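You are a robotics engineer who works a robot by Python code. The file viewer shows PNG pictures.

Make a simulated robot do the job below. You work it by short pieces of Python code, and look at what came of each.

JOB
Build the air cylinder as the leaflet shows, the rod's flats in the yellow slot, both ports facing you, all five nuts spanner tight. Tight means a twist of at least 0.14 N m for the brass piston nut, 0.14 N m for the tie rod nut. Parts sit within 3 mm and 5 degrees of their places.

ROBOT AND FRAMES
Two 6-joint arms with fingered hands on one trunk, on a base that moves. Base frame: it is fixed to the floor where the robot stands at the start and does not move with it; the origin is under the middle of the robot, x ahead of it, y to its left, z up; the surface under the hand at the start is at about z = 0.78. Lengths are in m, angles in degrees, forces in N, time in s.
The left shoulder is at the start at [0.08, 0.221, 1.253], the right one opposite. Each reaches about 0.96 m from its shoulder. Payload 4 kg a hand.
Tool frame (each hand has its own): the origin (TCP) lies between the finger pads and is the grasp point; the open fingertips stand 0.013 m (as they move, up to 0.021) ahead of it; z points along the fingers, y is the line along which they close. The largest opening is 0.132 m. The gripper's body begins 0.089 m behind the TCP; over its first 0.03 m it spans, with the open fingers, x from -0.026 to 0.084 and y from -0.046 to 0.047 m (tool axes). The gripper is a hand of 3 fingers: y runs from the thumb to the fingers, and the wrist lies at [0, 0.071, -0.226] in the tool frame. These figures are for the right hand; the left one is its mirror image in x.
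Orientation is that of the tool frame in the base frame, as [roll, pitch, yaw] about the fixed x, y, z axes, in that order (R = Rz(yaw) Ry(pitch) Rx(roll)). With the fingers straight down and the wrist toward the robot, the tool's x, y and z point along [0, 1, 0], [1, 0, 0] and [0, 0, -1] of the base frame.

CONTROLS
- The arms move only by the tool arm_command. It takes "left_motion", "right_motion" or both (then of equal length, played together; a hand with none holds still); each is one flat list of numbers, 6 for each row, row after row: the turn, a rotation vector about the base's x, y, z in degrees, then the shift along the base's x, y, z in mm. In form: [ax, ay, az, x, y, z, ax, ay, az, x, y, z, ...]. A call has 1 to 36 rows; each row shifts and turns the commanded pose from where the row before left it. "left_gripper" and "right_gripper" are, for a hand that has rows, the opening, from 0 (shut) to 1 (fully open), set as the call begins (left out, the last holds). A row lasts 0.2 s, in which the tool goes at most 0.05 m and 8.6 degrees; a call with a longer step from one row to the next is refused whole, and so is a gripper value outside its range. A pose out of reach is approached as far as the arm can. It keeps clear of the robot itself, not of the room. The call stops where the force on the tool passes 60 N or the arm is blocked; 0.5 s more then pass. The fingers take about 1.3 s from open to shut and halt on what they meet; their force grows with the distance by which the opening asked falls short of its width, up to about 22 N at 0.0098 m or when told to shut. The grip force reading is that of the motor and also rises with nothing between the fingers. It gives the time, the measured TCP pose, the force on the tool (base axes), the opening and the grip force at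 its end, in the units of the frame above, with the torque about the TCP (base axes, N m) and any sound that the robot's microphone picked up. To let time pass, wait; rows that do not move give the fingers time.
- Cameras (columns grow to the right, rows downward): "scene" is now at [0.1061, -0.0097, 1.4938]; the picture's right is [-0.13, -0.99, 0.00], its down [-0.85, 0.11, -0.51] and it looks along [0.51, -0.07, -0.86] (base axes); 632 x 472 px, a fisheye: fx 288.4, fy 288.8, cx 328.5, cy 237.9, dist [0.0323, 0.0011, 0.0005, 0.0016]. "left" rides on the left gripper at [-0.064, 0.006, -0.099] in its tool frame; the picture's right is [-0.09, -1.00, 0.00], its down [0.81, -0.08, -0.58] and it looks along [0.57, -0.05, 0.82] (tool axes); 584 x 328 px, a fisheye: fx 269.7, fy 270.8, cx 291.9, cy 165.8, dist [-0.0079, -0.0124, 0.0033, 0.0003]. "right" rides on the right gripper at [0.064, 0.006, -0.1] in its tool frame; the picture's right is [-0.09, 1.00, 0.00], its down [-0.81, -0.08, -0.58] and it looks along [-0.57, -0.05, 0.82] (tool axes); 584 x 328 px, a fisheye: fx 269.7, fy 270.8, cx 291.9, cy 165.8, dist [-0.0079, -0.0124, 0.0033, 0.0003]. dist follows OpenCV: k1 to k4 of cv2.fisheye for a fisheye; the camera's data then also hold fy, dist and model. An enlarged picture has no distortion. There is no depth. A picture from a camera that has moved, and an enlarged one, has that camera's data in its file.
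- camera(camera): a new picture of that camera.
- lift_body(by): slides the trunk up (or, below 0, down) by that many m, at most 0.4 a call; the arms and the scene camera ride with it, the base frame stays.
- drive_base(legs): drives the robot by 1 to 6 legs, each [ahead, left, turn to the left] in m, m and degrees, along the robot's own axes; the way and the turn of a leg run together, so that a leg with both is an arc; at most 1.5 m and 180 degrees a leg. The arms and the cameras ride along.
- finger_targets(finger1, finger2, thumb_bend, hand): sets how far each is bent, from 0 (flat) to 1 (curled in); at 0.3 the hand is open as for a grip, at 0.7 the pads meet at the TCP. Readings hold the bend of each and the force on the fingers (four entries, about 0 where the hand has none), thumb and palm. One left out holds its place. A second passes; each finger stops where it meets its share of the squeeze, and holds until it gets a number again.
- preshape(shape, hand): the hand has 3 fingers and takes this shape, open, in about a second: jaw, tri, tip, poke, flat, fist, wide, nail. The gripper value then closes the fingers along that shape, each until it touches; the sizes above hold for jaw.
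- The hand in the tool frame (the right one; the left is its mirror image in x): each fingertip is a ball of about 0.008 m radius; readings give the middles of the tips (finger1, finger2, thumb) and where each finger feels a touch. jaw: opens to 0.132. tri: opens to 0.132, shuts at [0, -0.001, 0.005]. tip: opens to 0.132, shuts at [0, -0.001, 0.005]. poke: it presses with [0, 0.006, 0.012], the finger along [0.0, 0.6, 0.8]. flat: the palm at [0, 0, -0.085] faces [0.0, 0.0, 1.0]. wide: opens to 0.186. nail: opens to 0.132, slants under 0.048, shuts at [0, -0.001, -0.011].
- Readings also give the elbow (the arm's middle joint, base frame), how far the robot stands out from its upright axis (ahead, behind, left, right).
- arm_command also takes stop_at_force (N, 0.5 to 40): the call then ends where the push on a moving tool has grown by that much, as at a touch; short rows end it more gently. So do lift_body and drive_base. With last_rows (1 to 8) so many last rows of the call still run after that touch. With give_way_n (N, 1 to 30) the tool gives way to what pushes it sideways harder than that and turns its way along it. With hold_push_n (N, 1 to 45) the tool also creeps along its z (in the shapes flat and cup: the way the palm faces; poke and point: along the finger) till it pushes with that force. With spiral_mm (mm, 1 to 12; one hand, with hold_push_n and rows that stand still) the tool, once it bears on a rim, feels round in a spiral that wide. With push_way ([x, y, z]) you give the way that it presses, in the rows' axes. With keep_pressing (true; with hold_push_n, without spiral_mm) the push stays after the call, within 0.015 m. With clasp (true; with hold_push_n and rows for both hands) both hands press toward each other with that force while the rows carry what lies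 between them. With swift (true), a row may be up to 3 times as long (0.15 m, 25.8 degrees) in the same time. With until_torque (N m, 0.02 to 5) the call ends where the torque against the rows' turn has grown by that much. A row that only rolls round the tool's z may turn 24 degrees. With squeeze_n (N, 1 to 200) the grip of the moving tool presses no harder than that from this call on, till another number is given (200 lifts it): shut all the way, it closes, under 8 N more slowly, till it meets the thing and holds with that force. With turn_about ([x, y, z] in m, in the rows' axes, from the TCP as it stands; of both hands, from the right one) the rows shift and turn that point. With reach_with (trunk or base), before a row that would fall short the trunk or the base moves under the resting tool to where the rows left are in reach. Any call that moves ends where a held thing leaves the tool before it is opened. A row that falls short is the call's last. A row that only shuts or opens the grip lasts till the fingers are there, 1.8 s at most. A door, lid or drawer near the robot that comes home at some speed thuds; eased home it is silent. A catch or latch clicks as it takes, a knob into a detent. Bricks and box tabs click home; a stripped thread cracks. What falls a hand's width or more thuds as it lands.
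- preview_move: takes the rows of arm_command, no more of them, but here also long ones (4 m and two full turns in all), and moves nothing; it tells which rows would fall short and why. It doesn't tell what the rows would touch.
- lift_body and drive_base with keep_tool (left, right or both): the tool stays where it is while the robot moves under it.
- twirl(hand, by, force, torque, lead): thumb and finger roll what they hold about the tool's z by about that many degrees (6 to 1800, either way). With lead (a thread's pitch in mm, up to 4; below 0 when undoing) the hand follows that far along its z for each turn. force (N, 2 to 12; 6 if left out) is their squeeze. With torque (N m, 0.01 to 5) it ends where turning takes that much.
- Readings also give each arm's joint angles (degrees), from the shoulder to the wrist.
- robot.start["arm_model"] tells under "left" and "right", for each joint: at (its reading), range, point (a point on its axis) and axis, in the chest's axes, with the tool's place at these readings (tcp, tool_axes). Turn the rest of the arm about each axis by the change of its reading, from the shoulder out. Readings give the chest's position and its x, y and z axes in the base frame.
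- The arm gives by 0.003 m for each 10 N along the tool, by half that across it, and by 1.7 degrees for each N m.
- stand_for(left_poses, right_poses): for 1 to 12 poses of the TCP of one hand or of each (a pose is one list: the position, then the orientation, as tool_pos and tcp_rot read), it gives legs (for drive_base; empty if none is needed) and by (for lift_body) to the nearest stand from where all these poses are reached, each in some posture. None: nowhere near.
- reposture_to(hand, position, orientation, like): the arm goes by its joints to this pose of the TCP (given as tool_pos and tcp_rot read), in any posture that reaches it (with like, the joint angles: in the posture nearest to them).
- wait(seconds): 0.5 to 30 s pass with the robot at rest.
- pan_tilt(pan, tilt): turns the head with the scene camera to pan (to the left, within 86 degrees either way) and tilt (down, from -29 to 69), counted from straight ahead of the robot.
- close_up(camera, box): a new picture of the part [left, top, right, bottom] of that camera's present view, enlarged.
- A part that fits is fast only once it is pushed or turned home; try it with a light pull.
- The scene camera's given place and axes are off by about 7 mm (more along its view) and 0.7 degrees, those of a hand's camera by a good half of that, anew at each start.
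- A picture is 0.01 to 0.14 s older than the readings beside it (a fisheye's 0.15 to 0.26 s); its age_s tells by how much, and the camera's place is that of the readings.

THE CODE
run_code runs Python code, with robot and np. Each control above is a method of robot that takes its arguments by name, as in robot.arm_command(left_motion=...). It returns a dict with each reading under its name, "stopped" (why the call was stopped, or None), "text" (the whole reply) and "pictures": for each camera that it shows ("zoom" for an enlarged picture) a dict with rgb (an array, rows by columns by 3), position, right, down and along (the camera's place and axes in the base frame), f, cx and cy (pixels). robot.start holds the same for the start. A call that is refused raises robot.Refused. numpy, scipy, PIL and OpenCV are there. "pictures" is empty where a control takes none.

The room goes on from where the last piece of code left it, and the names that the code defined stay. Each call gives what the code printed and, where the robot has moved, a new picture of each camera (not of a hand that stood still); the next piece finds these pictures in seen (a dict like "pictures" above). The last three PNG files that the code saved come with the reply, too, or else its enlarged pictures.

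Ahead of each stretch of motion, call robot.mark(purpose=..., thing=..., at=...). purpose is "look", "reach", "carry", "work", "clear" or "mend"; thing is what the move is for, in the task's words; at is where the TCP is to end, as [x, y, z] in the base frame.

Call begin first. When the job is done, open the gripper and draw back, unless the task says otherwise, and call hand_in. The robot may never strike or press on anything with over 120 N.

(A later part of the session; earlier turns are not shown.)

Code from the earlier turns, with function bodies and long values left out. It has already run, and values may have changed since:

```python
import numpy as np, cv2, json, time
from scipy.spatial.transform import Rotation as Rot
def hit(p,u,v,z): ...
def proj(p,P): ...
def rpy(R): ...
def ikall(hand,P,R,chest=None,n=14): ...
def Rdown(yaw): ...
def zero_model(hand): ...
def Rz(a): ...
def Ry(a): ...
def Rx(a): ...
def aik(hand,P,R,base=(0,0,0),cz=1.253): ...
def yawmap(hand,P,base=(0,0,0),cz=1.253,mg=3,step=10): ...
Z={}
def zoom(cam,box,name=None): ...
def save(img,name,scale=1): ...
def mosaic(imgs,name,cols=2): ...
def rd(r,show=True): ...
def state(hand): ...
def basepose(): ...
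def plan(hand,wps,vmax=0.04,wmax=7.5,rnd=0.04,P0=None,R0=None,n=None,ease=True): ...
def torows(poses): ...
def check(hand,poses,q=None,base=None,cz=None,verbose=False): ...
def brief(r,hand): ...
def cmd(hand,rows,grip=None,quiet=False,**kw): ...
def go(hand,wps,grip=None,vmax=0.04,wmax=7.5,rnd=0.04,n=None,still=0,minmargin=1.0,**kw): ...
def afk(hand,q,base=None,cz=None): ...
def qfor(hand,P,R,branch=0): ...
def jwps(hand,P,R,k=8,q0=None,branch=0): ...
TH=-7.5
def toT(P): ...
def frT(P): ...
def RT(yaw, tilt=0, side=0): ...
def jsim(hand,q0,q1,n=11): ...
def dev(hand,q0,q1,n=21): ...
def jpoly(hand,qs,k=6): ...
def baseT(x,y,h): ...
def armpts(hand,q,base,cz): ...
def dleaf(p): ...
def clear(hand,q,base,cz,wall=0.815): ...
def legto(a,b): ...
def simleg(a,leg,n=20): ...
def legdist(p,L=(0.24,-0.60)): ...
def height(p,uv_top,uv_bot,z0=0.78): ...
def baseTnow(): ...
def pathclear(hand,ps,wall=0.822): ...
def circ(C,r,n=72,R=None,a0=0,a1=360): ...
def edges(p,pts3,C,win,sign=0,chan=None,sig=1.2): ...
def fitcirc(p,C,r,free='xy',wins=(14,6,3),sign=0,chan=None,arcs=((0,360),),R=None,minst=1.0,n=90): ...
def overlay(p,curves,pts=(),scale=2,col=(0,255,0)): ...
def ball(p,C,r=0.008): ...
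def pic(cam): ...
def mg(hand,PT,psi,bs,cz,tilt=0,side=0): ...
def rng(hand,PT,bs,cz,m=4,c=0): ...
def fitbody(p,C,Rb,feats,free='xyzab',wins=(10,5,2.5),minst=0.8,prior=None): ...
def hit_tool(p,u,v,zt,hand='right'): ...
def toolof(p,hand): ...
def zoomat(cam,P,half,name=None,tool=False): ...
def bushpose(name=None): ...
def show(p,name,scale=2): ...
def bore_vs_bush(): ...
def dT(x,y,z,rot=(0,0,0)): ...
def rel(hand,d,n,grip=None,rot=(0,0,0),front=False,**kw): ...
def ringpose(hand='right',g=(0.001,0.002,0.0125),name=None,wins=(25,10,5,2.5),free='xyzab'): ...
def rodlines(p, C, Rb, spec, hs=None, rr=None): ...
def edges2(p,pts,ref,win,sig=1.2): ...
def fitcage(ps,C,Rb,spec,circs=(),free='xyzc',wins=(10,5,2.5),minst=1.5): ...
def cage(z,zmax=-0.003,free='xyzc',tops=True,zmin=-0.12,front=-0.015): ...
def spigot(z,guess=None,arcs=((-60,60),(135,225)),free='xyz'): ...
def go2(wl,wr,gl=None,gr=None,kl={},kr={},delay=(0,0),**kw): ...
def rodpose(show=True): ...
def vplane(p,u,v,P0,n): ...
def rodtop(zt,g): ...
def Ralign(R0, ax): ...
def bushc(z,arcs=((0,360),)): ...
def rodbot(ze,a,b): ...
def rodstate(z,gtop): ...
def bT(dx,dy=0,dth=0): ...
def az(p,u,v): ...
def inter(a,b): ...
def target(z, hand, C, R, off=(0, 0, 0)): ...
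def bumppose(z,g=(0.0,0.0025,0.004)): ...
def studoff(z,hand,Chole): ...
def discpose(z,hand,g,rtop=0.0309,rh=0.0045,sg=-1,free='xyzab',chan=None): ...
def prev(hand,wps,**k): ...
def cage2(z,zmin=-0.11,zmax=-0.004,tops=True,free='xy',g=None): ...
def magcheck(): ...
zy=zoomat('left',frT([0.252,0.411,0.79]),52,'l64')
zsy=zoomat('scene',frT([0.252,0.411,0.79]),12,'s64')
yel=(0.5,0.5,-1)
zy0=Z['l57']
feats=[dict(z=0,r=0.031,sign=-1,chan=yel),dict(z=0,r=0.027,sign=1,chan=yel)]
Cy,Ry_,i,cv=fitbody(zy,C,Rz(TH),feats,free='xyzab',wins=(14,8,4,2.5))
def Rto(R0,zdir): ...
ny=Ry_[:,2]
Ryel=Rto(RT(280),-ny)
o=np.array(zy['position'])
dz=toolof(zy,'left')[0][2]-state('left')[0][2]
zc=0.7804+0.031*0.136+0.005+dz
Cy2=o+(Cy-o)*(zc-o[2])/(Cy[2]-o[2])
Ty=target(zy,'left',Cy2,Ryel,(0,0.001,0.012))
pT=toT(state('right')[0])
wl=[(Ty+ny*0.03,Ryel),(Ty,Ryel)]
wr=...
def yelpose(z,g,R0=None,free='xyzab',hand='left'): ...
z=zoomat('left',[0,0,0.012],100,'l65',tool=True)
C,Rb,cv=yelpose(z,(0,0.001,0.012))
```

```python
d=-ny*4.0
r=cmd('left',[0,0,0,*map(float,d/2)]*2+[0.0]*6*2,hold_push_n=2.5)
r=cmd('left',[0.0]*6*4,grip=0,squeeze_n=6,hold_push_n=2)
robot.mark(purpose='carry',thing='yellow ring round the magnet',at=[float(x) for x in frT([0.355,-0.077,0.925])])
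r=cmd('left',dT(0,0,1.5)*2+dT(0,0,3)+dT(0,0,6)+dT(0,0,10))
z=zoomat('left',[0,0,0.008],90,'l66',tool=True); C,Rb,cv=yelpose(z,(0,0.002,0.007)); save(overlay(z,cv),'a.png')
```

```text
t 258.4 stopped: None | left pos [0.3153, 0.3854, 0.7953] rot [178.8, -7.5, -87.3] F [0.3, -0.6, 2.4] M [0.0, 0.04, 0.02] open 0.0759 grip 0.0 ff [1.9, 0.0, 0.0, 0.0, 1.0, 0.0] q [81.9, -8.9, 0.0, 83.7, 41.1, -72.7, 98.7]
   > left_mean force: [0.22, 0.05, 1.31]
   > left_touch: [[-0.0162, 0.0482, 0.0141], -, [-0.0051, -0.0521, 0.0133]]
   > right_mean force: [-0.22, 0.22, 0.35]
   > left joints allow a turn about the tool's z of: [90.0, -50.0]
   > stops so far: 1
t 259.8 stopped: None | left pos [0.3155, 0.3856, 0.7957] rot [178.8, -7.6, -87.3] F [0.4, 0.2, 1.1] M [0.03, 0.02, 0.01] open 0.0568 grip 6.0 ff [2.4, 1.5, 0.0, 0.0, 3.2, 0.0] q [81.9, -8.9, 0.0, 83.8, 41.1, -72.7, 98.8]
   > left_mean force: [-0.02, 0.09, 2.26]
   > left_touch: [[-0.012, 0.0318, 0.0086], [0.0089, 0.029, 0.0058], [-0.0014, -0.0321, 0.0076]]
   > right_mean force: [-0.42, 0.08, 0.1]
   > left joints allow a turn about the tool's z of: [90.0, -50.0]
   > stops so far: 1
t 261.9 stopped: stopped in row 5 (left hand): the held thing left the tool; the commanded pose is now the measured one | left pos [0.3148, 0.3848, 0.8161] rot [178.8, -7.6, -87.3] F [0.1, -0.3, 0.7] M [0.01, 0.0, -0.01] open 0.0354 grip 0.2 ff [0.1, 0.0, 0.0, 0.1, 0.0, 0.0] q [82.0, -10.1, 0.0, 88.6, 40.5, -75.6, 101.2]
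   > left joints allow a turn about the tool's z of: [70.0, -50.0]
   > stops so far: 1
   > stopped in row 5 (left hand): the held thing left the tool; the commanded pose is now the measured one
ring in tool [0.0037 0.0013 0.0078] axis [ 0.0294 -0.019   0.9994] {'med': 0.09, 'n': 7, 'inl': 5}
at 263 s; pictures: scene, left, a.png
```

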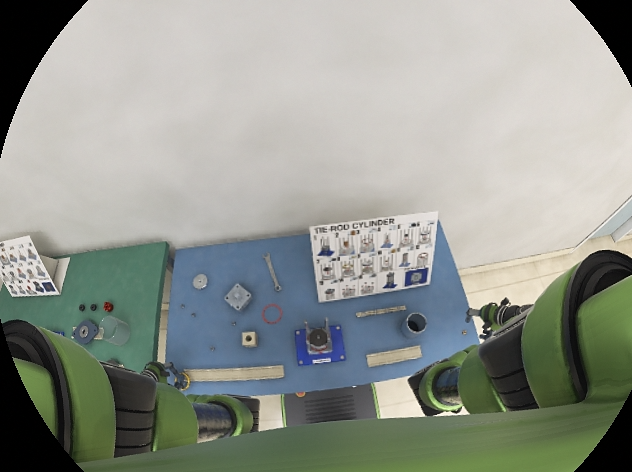

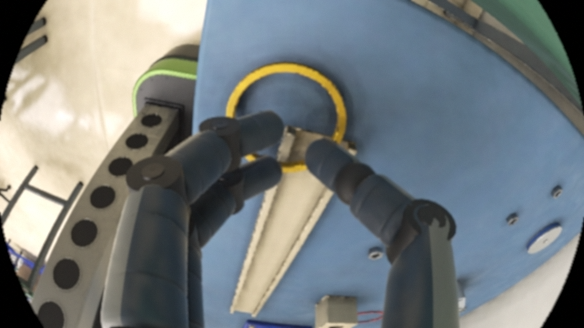

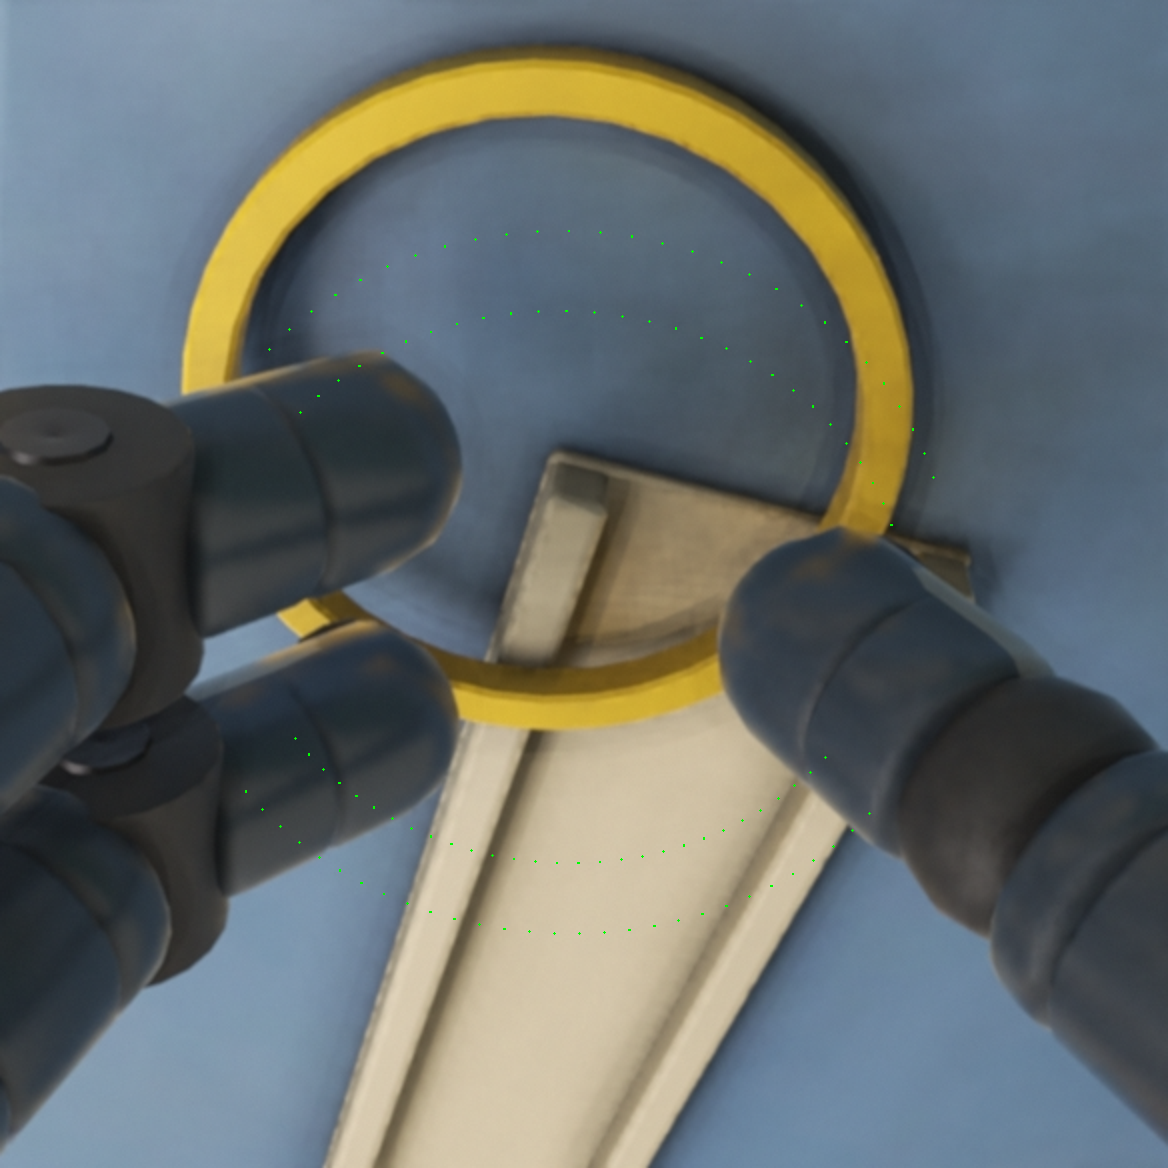

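```python
P,R=z['tool']
feats=[dict(z=0.005,r=0.0312,arcs=((110,260),),sign=-1,chan=yel),dict(z=0,r=0.0271,arcs=((110,260),),sign=1,chan=yel),dict(z=0,r=0.0312,arcs=((-25,20),),sign=-1,chan=yel),dict(z=0.005,r=0.0271,arcs=((-25,20),),sign=1,chan=yel)]
C,Rb,i,cv=fitbody(z,P+R@np.array([0.002,0.004,0.027]),R,feats,free='xy',wins=(25,12),minst=2)
C,Rb,i,cv=fitbody(z,C,R,feats,free='xyzab',wins=(10,5,2.5),minst=2); print(R.T@(C-P),R.T@Rb[:,2],i,toT(C),toT(Rb[:,2]))
save(overlay(z,cv),'a.png')
```

```text
[-0.0043  0.0037  0.0271] [ 0.0184 -0.0053  0.9998] {'med': 0.38, 'n': 83, 'inl': 71} [0.2578 0.4208 0.7905] [ 0.0125 -0.1484 -0.9889]
at 263 s; pictures: a.png
```

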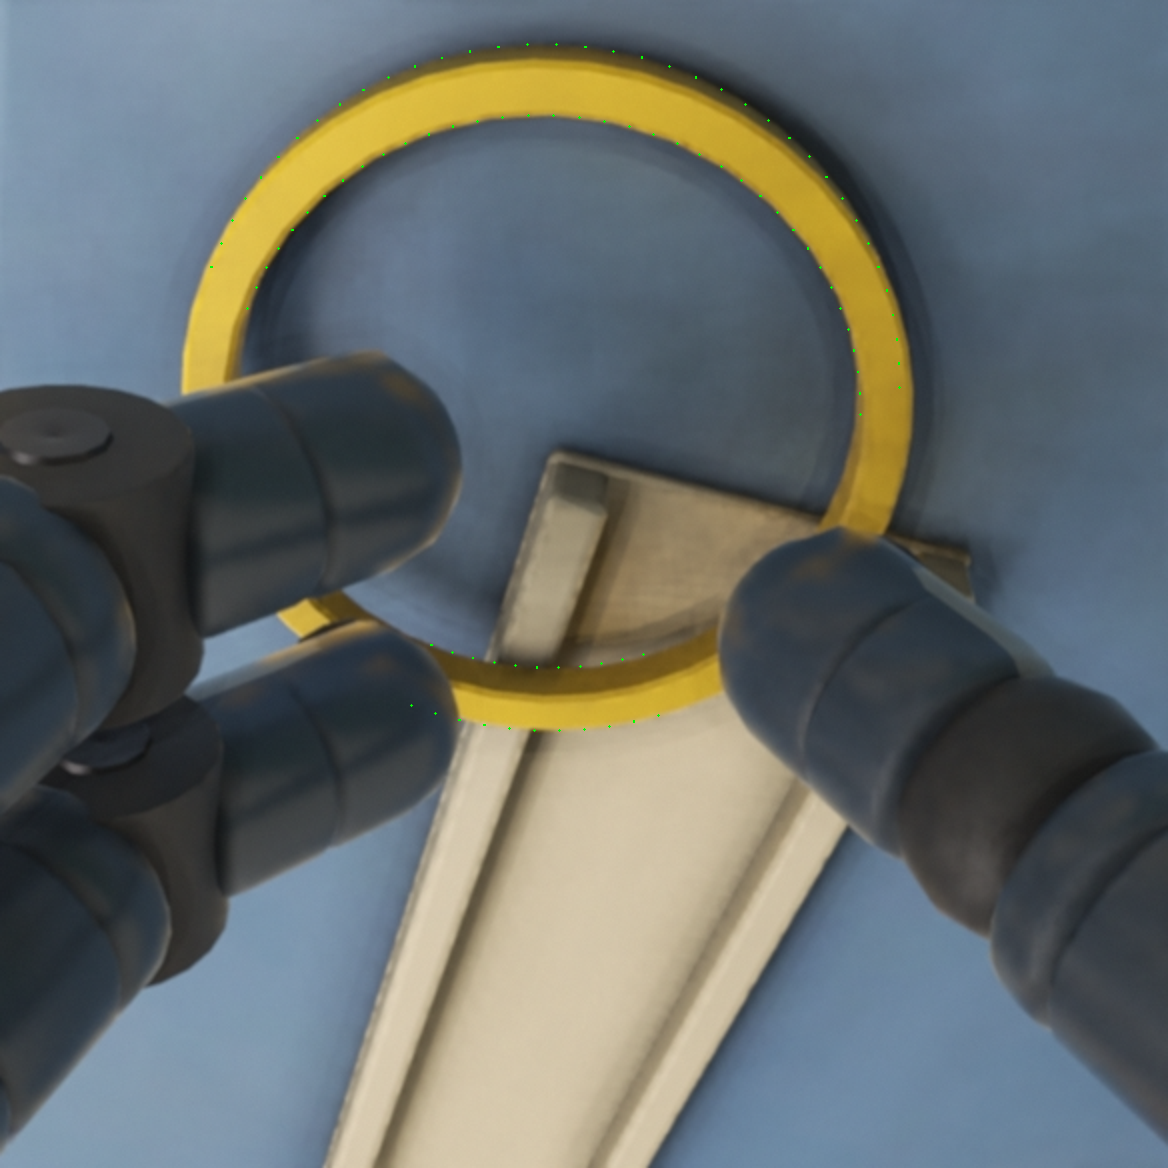

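```python
Pn,Rn=state('left'); Tn=target(z,'left',C,Rn,(0,0.0015,0.0080)); d=(Tn-Pn)*1000; print(toT(d))
robot.mark(purpose='mend',thing='yellow ring, gripped again after it slid out',at=[float(x) for x in Tn])
zt_=Rn[:,2]; lat=d-zt_*(d@zt_); ax=zt_*(d@zt_)
rows=[0,0,0,*(lat*0.5)]+[0,0,0,*(lat*0.5+ax*0.15)]+[0,0,0,*(ax*0.35)]+[0,0,0,*(ax*0.35)]+[0,0,0,*(ax*0.15)]
r=cmd('left',[float(x) for x in rows],grip=0.54,squeeze_n=200)
r=cmd('left',[0.0]*6*2,grip=0,squeeze_n=10)
r=cmd('left',[0,0,0,*map(float,-zt_*0.8)]*8)
z=zoomat('left',[0,0,0.012],90,'l67',tool=True); C,Rb,cv=yelpose(z,(0,0.002,0.012)); save(overlay(z,cv),'a.png')
```

```text
[ -2.7938   1.3482 -19.4618]
t 264.6 stopped: None | left pos [0.3132, 0.3875, 0.7974] rot [178.8, -7.6, -87.3] F [0.7, 0.5, 0.3] M [0.0, 0.01, 0.02] open 0.0702 grip 0.0 ff [0.0, 0.0, 0.0, 0.0, 0.0, 0.1] q [82.5, -8.9, 0.0, 84.2, 41.1, -73.4, 98.6]
   > left joints allow a turn about the tool's z of: [80.0, -50.0]
   > stops so far: 1
t 266.5 stopped: None | left pos [0.313, 0.3877, 0.7988] rot [178.8, -7.6, -87.3] F [0.2, 0.5, 3.8] M [-0.01, 0.04, -0.01] open 0.0511 grip 10.3 ff [4.2, 5.1, 0.1, 0.1, 8.2, 0.0] q [82.4, -9.0, 0.0, 84.5, 41.0, -73.5, 98.8]
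   > left_mean force: [0.16, 0.26, 1.68]
   > left_touch: [[-0.008, 0.0328, 0.0129], [0.0074, 0.0328, 0.0143], [0.0012, -0.0271, 0.0044]]
   > right_mean force: [0.19, 0.21, -0.01]
   > left joints allow a turn about the tool's z of: [80.0, -50.0]
   > stops so far: 1
t 268.4 stopped: None | left pos [0.3136, 0.3883, 0.8038] rot [178.8, -7.6, -87.3] F [-0.2, 0.1, -0.2] M [0.01, -0.02, 0.01] open 0.0503 grip 10.5 ff [4.6, 4.7, 0.1, 0.0, 7.6, 0.0] q [82.5, -9.1, 0.0, 85.4, 40.9, -74.2, 99.3]
   > left_touch: [[-0.0088, 0.0328, 0.0142], [0.0077, 0.0329, 0.014], [0.0007, -0.0272, 0.0061]]
   > left joints allow a turn about the tool's z of: [80.0, -50.0]
   > stops so far: 1
ring in tool [0.0019 0.0028 0.0125] axis [ 0.0362 -0.09    0.9953] {'med': 0.75, 'n': 76, 'inl': 48}
at 268 s; pictures: scene, left, a.png
```

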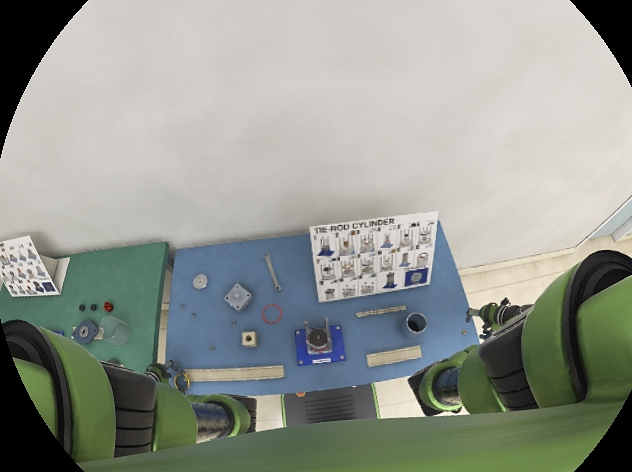

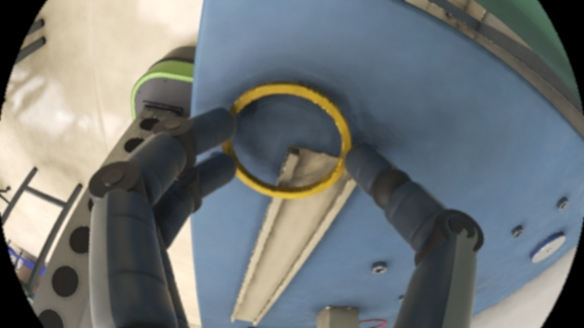

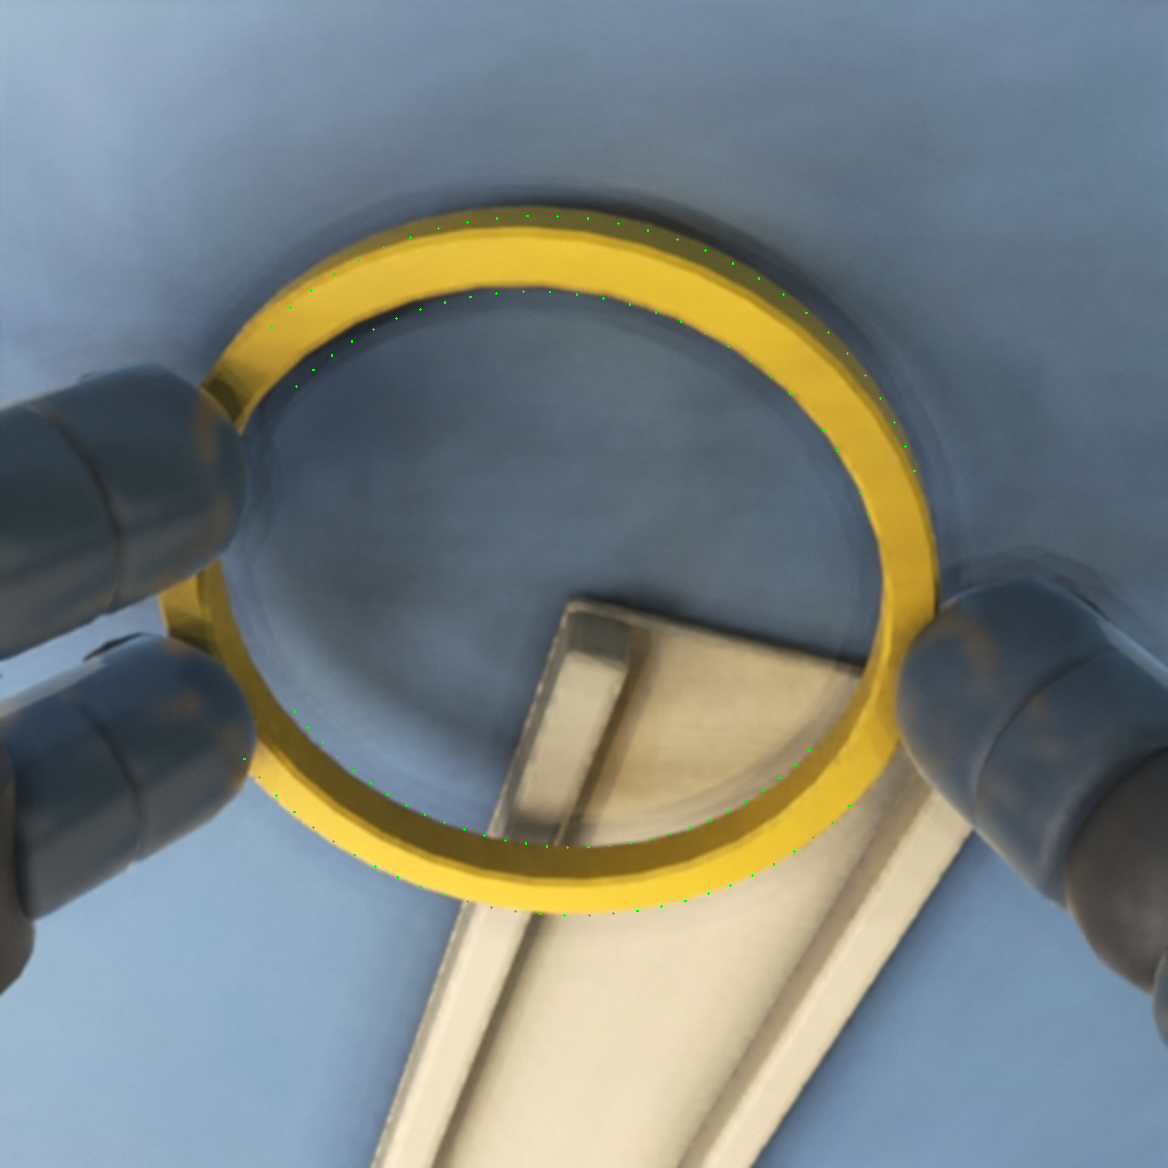

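```python
robot.mark(purpose='carry',thing='yellow ring round the magnet',at=[float(x) for x in frT([0.355,-0.077,0.93])])
r=cmd('left',[0,0,0,*map(float,-zt_*1.0)]*3+[0,0,0,*map(float,-zt_*2.0)]*3)
z=zoomat('left',[0,0,0.012],90,'l68',tool=True)
def yelpose(z,g,ax=(0,0,1),free='xyzab',hand='left',wins=(14,8,4,2.5)):
    P,R=z['tool']; s=180 if hand=='left' else 0
    A=lambda a,b:(a+s,b+s)
    near=A(-55,62); far=A(118,235); ax=np.array(ax,float); ax/=np.linalg.norm(ax)
    feats=[dict(z=0.0047,r=0.0312,arcs=(near,),sign=-1,chan=yel),dict(z=0.0003,r=0.0271,arcs=(near,),sign=1,chan=yel),dict(z=0.0003,r=0.0312,arcs=(far,),sign=-1,chan=yel),dict(z=0.0047,r=0.0271,arcs=(far,),sign=1,chan=yel)]
    C,Rb,i,cv=fitbody(z,P+R@np.array(g),Rto(R,R@ax),feats,free=free,wins=wins,minst=2)
    print('ring in tool',R.T@(C-P),'axis',R.T@Rb[:,2],i); return C,Rb,cv
C,Rb,cv=yelpose(z,(0,0.003,0.0095),(0,-0.14,1)); save(overlay(z,cv),'a.png')
```

```text
t 270.0 stopped: None | left pos [0.3124, 0.388, 0.8112] rot [178.8, -7.6, -87.3] F [-0.1, 0.5, 0.2] M [-0.03, 0.0, 0.01] open 0.0503 grip 10.2 ff [4.5, 4.8, 0.1, 0.1, 7.5, 0.0] q [82.7, -9.4, 0.0, 87.2, 40.6, -75.4, 100.1]
   > left_touch: [[-0.0081, 0.0323, 0.0145], [0.0077, 0.0333, 0.0138], [0.0012, -0.0267, 0.0059]]
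   > left joints allow a turn about the tool's z of: [70.0, -50.0]
   > stops so far: 1
ring in tool [0.0001 0.0036 0.0093] axis [-0.0051 -0.1081  0.9941] {'med': 0.24, 'n': 114, 'inl': 114}
at 270 s; pictures: scene, left, a.png
```

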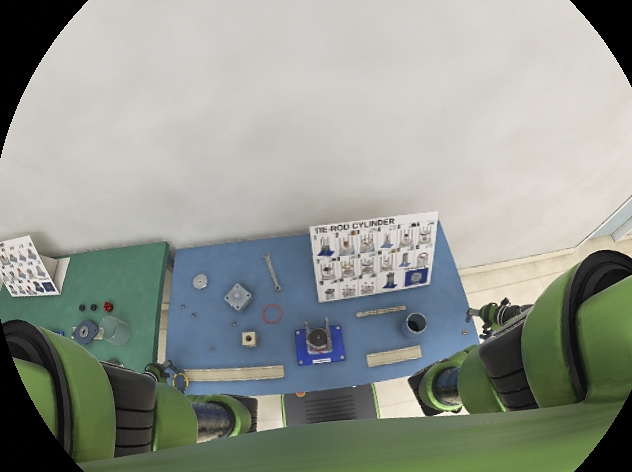

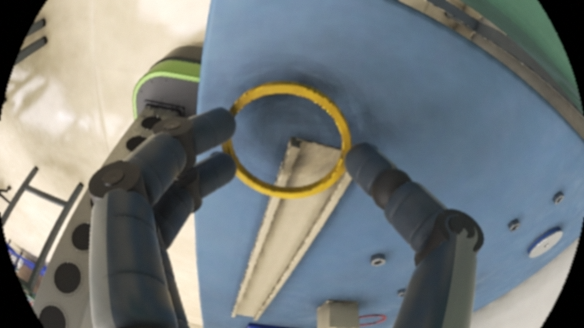

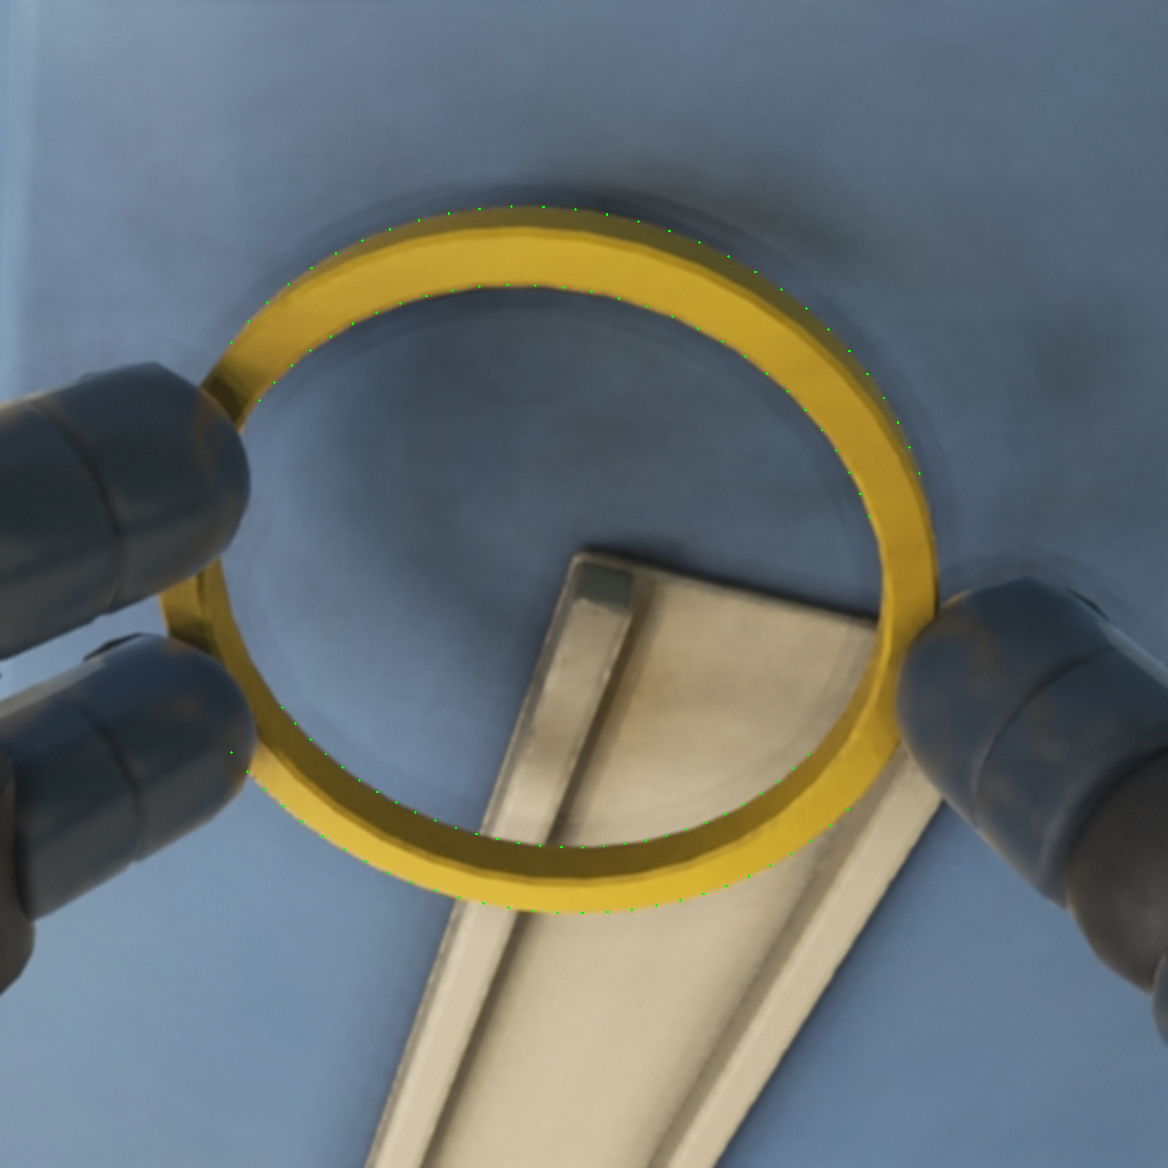

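```python
Ryf=Ralign(RT(180),np.array([-0.004,-0.08,0.9968]))
Pf=frT([0.3555,-0.0745,1.055])-Ryf@np.array([0.0001,0.0036,0.0093]); print(toT(Pf))
wl=[(frT([0.27,0.42,0.87]),RT(270)),(frT([0.41,0.35,0.96]),RT(235)),(frT([0.46,0.12,1.05]),RT(212)),(Pf,Ryf)]
print(prev('left',wl,vmax=0.03,wmax=6))
r=go('left',wl,vmax=0.03,wmax=6)
z=zoomat('left',[0,0,0.045],100,'l69',tool=True); C,Rb,cv=yelpose(z,(0,0.0036,0.0093),(0,-0.108,1)); print(toT(C),toT(Rb[:,2]))
Cc,Rc,cvc=cage2(z,free='xyz',g=frT([0.3535,-0.0745,1.019]))
save(overlay(z,cv+cvc),'a.png')
```

```text
[ 0.3556 -0.0788  1.064 ]
((np.float64(11.4), np.float64(6.7), array([-39., -12.,   0., 134.,  27., -97., 139.])), 25, 'every row is in reach')
t 273.2 stopped: stopped in row 14 (left hand): the held thing left the tool; the commanded pose is now the measured one | left pos [0.4604, 0.1991, 0.9985] rot [179.6, 0.2, -142.1] F [-0.4, 0.0, -0.6] M [-0.02, 0.0, -0.03] open 0.0253 grip 0.0 ff [0.0, 0.0, 0.0, 0.0, 0.1, 0.1] q [34.9, -14.1, 0.0, 123.0, 39.3, -97.9, 109.8]
   > left joints allow a turn about the tool's z of: [20.0, -60.0]
   > heard: thud
   > stops so far: 1
   > stopped in row 14 (left hand): the held thing left the tool; the commanded pose is now the measured one
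ring in tool [-0.0095 -0.0247 -0.0243] axis [-0.4608  0.6603  0.593 ] {'med': 0.0, 'n': 2, 'inl': 2}
[0.4537 0.2451 1.0233] [-0.1492  0.7975 -0.5845]
cage [ 0.3535 -0.0745  1.019 ] {'med': nan, 'n': 0, 'inl': 0, 'rr': 0.004}
at 274 s; pictures: scene, left, a.png
```

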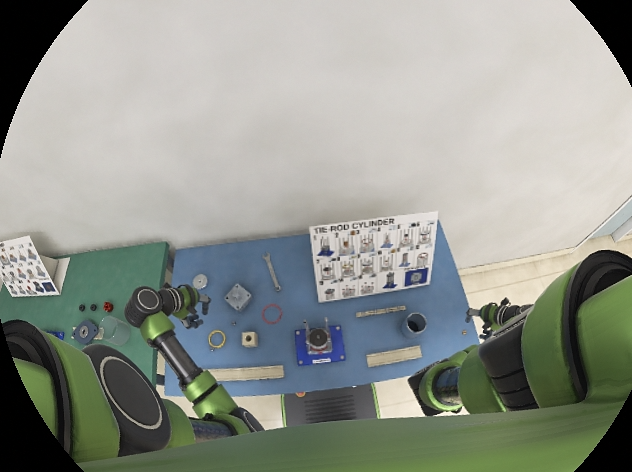

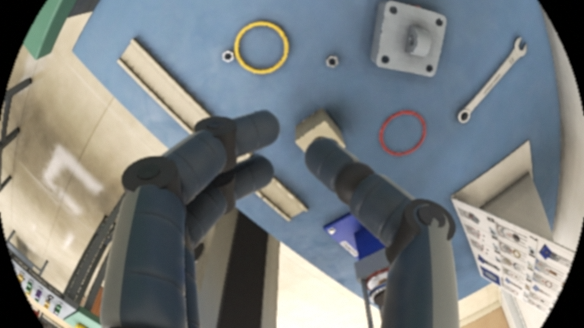

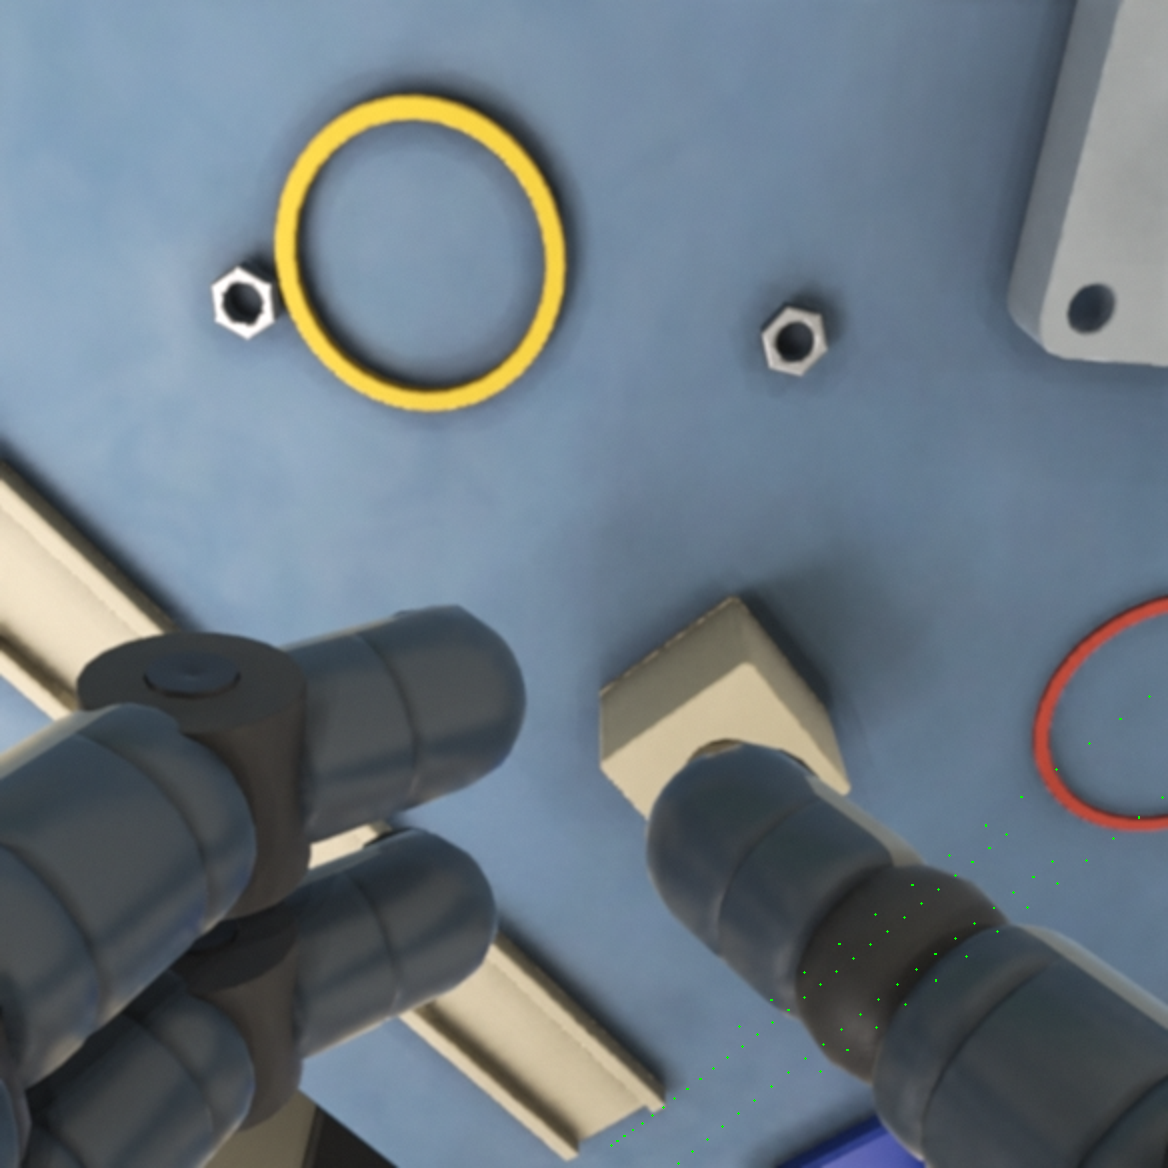

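```python
C0=hit(z,420/2,252/2,0.7865); zy=zoomat('left',C0,45,'l70')
feats=[dict(z=0,r=0.0311,sign=-1,chan=yel),dict(z=0,r=0.0271,sign=1,chan=yel)]
dz=toolof(zy,'left')[0][2]-state('left')[0][2]; print('dz',dz)
Cy,Ry_,i,cv=fitbody(zy,C0,Rz(TH),feats,free='xyzab',wins=(14,8,4,2.5)); print(toT(Cy),toT(Ry_[:,2]),i)
Cy,Ry_,i,cv=fitbody(zy,hit(zy,*proj(zy,Cy),0.7854+dz),Rz(TH),feats,free='xy',wins=(4,2.5)); print(toT(Cy),i)
n3=hit(z,244/2,303/2,0.787+dz); n4=hit(z,795/2,341/2,0.787+dz); print('nuts',toT(n3),toT(n4)); dn=toT(n3-Cy); print(np.degrees(np.arctan2(dn[1],dn[0])),np.hypot(*dn[:2]))
Ryel=RT(188); Ty=target(zy,'left',Cy,Ryel,(0,0.001,0)); Ty[2]=0.7972
wl=[(Ty+[0,0,0.04],Ryel),(Ty,Ryel)]; print(toT(Ty),prev('left',wl,vmax=0.03,rnd=0.015))
```

```text
dz 0.0007010482184650613
[0.4083 0.2886 0.7858] [ 0.009  -0.0054  0.9999] {'med': 0.29, 'n': 180, 'inl': 179}
[0.4083 0.2886 0.7861] {'med': 0.28, 'n': 180, 'inl': 179}
nuts [0.3731 0.3071 0.7877] [0.4621 0.2247 0.7877]
152.32519665940015 0.03969512356315539
[0.4095 0.2892 0.7972] ((np.float64(11.2), np.float64(9.1), array([ 40.,  -4.,   0.,  80.,  33., -98.,  56.])), 8, 'every row is in reach')
at 274 s; pictures: scene, 560_zoom.png
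```

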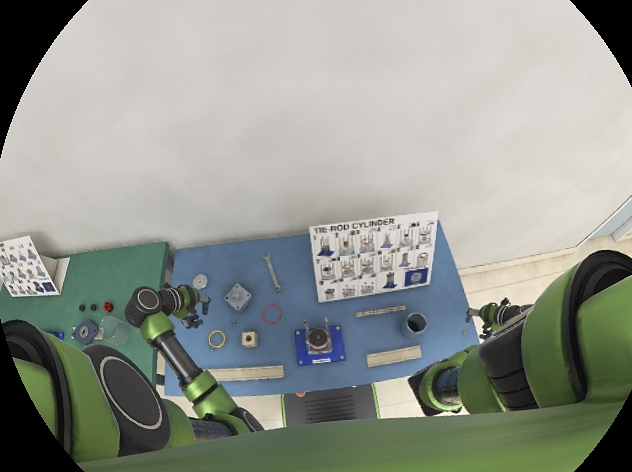

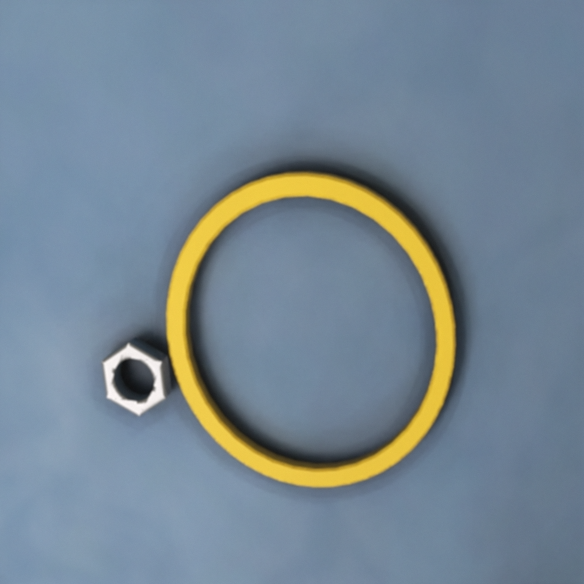

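```python
robot.mark(purpose='mend',thing='yellow ring, picked up after it fell',at=[float(x) for x in Ty])
r=go('left',wl,grip=0.54,vmax=0.03,rnd=0.015,squeeze_n=200)
z=zoomat('left',[0,0,0.012],100,'l71',tool=True); C,Rb,cv=yelpose(z,(0,0.001,0.012),wins=(25,14,8,4,2.5)); save(overlay(z,cv,scale=1),'a.png')
```

```text
t 276.0 stopped: None | left pos [0.4436, 0.2326, 0.7966] rot [-180.0, -0.1, -179.1] F [-1.0, -0.4, -0.5] M [-0.01, -0.03, -0.04] open 0.0706 grip 0.0 ff [0.0, 0.0, 0.0, 0.0, 0.0, 0.1] q [40.7, -4.6, 0.0, 79.8, 33.2, -98.0, 55.4]
   > left joints allow a turn about the tool's z of: [240.0, -100.0]
   > stops so far: 1
ring in tool [-0.0002 -0.0009  0.0128] axis [ 0.0459 -0.0046  0.9989] {'med': 0.3, 'n': 79, 'inl': 68}
at 276 s; pictures: scene, left, a.png
```

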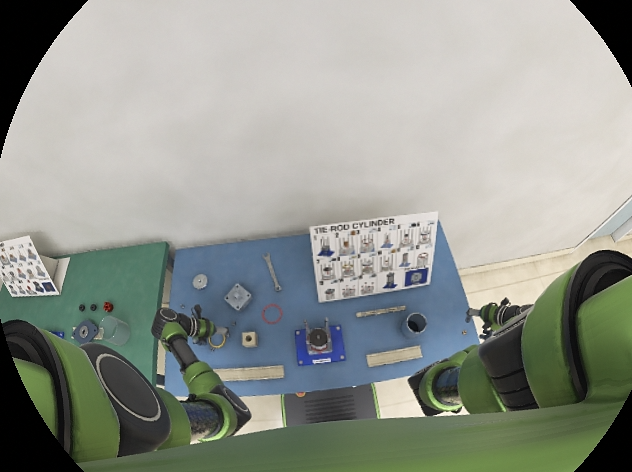

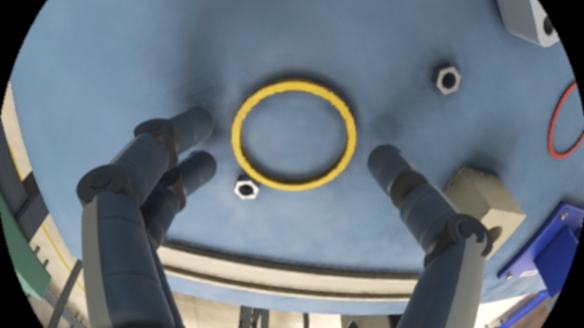

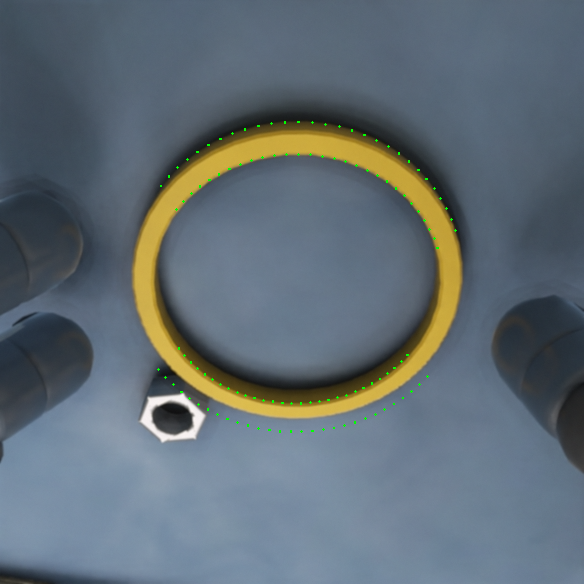

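```python
C,Rb,cv=yelpose(z,(-0.002,-0.001,0.0115),free='xy',wins=(10,6,3)); P,R=z['tool']; e=R@((R.T@(C-P)-np.array([0,0.001,0]))*[1,1,0])*1000; print(toT(e))
r=cmd('left',[0,0,0,float(e[0]),float(e[1]),-0.3]+dT(0,0,-1.7)+[0.0]*6*3,hold_push_n=6)
r=cmd('left',[0.0]*6*4,grip=0,squeeze_n=10,hold_push_n=6)
r=cmd('left',dT(0,0,1)*5+dT(0,0,2)*2)
z=zoomat('left',[0,0,0.012],90,'l72',tool=True); C,Rb,cv=yelpose(z,(0,0.001,0.013),wins=(14,8,4,2.5)); save(overlay(z,cv,scale=1),'a.png')
```

```text
ring in tool [-0.0003 -0.0008  0.0115] axis [0. 0. 1.] {'med': 0.7, 'n': 60, 'inl': 32}
[ 0.5946 -1.7656 -0.0012]
t 277.1 stopped: None | left pos [0.4442, 0.2324, 0.7937] rot [179.5, 0.0, -179.1] F [-0.6, -1.2, 6.0] M [0.2, 0.01, 0.02] open 0.0706 grip 0.1 ff [3.1, 2.9, 0.1, 0.0, 0.6, 0.0] q [40.3, -4.7, 0.0, 79.6, 33.0, -97.1, 55.6]
   > left_mean force: [-0.34, -0.41, 8.08]
   > left_touch: [[-0.0112, 0.045, 0.0147], [0.0127, 0.0446, 0.0143], [0.0001, -0.0487, 0.014]]
   > right_mean force: [0.28, 0.09, -0.12]
   > left joints allow a turn about the tool's z of: [240.0, -100.0]
   > stops so far: 1
t 278.6 stopped: None | left pos [0.4444, 0.2326, 0.794] rot [179.8, 0.0, -179.1] F [0.0, 0.3, 6.8] M [0.21, -0.01, 0.0] open 0.0538 grip 5.4 ff [4.5, 3.5, 0.0, 0.0, 3.1, 0.0] q [40.4, -4.6, 0.0, 79.4, 33.2, -97.4, 55.4]
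   > left_mean force: [-0.12, 0.74, 6.59]
   > left_touch: [[-0.0097, 0.0337, 0.0119], [0.011, 0.0349, 0.0118], [-0.0003, -0.0286, 0.0089]]
   > right_mean force: [0.14, 0.1, -0.08]
   > left joints allow a turn about the tool's z of: [240.0, -100.0]
   > stops so far: 1
t 280.4 stopped: None | left pos [0.4426, 0.2316, 0.801] rot [-179.9, 0.1, -179.1] F [-0.3, -0.2, 0.0] M [0.03, -0.02, 0.01] open 0.0434 grip 10.1 ff [3.4, 3.6, 0.0, 0.0, 6.5, 0.1] q [40.4, -5.1, 0.0, 81.2, 33.4, -98.5, 56.2]
   > left_touch: [[-0.0074, 0.0307, 0.0138], [0.0067, 0.0312, 0.0136], [0.0046, -0.0298, 0.0126]]
   > left joints allow a turn about the tool's z of: [60.0, -100.0]
   > stops so far: 1
ring in tool [0.0012 0.0003 0.012 ] axis [ 0.0032 -0.0045  1.    ] {'med': 0.24, 'n': 114, 'inl': 108}
at 280 s; pictures: scene, left, a.png
```

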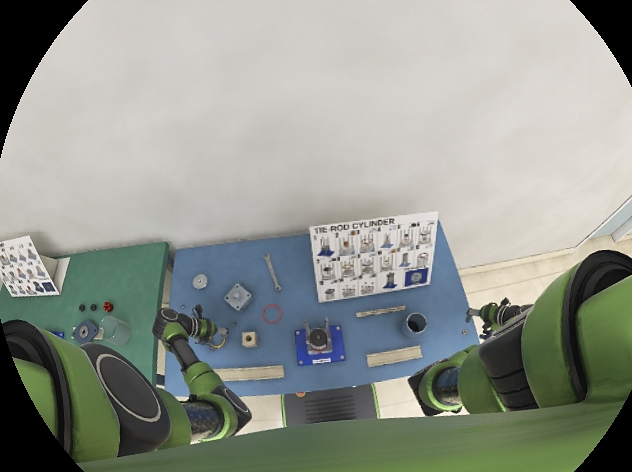

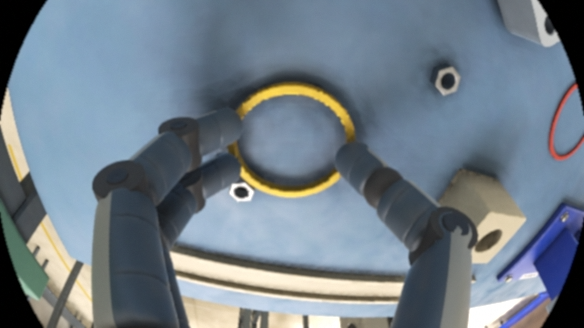

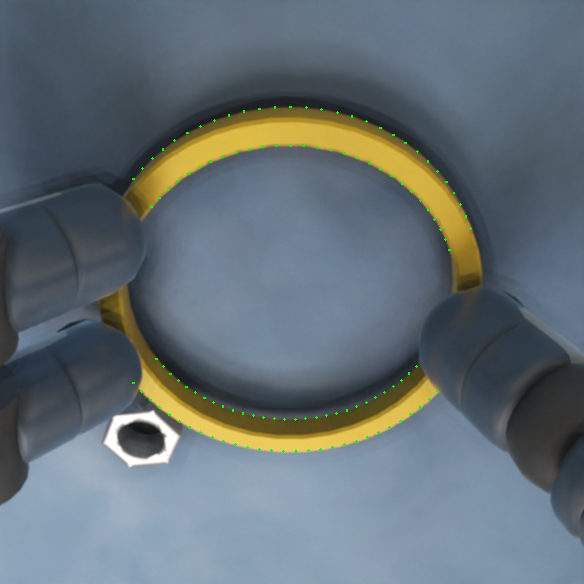

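```python
pT=toT(state('left')[0])
robot.mark(purpose='carry',thing='yellow ring round the magnet',at=[float(x) for x in frT([0.355,-0.075,0.929])])
wl=[(frT([pT[0],pT[1]-0.01,0.86]),RT(190)),(frT([0.44,0.16,0.98]),RT(200)),(frT([0.42,0.04,1.06]),RT(192)),(frT([0.3565,-0.0755,1.058]),RT(180))]
print(prev('left',wl,vmax=0.022,wmax=5,rnd=0.05)); print([np.round(toT(p),3).tolist() for p,_ in plan('left',wl,vmax=0.022,wmax=5,rnd=0.05)][-9:])
r=go('left',wl,vmax=0.022,wmax=5,rnd=0.05)
z=zoomat('left',[0,0,0.045],100,'l73',tool=True); C,Rb,cv=yelpose(z,(0.001,0.0003,0.012)); print(toT(C),toT(Rb[:,2]))
Cc,Rc,cvc=cage2(z,free='xyz',g=frT([0.3535,-0.0745,1.019]))
save(overlay(z,cv+cvc),'a.png')
```

```text
((np.float64(10.2), np.float64(5.1), array([-35., -15.,   0., 134.,  32., -93., 134.])), 24, 'every row is in reach')
[[0.424, 0.069, 1.04], [0.419, 0.05, 1.049], [0.412, 0.03, 1.056], [0.403, 0.01, 1.059], [0.393, -0.009, 1.059], [0.383, -0.028, 1.059], [0.372, -0.047, 1.058], [0.362, -0.066, 1.058], [0.356, -0.075, 1.058]]
t 285.7 stopped: None | left pos [0.3451, -0.1224, 1.0593] rot [179.8, 0.0, 172.3] F [-0.5, -1.0, -0.2] M [-0.01, 0.0, -0.01] open 0.0427 grip 9.6 ff [3.1, 3.2, 0.0, 0.0, 6.3, 0.0] q [-35.8, -15.0, 0.0, 134.2, 31.5, -92.9, 134.6]
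   > left_touch: [[-0.0077, 0.0312, 0.0141], [0.0073, 0.0322, 0.0146], [0.0038, -0.0298, 0.0127]]
   > left joints allow a turn about the tool's z of: [30.0, -30.0]
   > stops so far: 1
ring in tool [0.0012 0.0011 0.0122] axis [ 0.0033 -0.01    0.9999] {'med': 0.26, 'n': 115, 'inl': 107}
[ 0.356  -0.0766  1.0475] [-0.0052 -0.0068 -1.    ]
cage [ 0.3524 -0.078   1.0167] {'med': 0.68, 'n': 68, 'inl': 51, 'rr': 0.004}
at 286 s; pictures: scene, left, a.png
```

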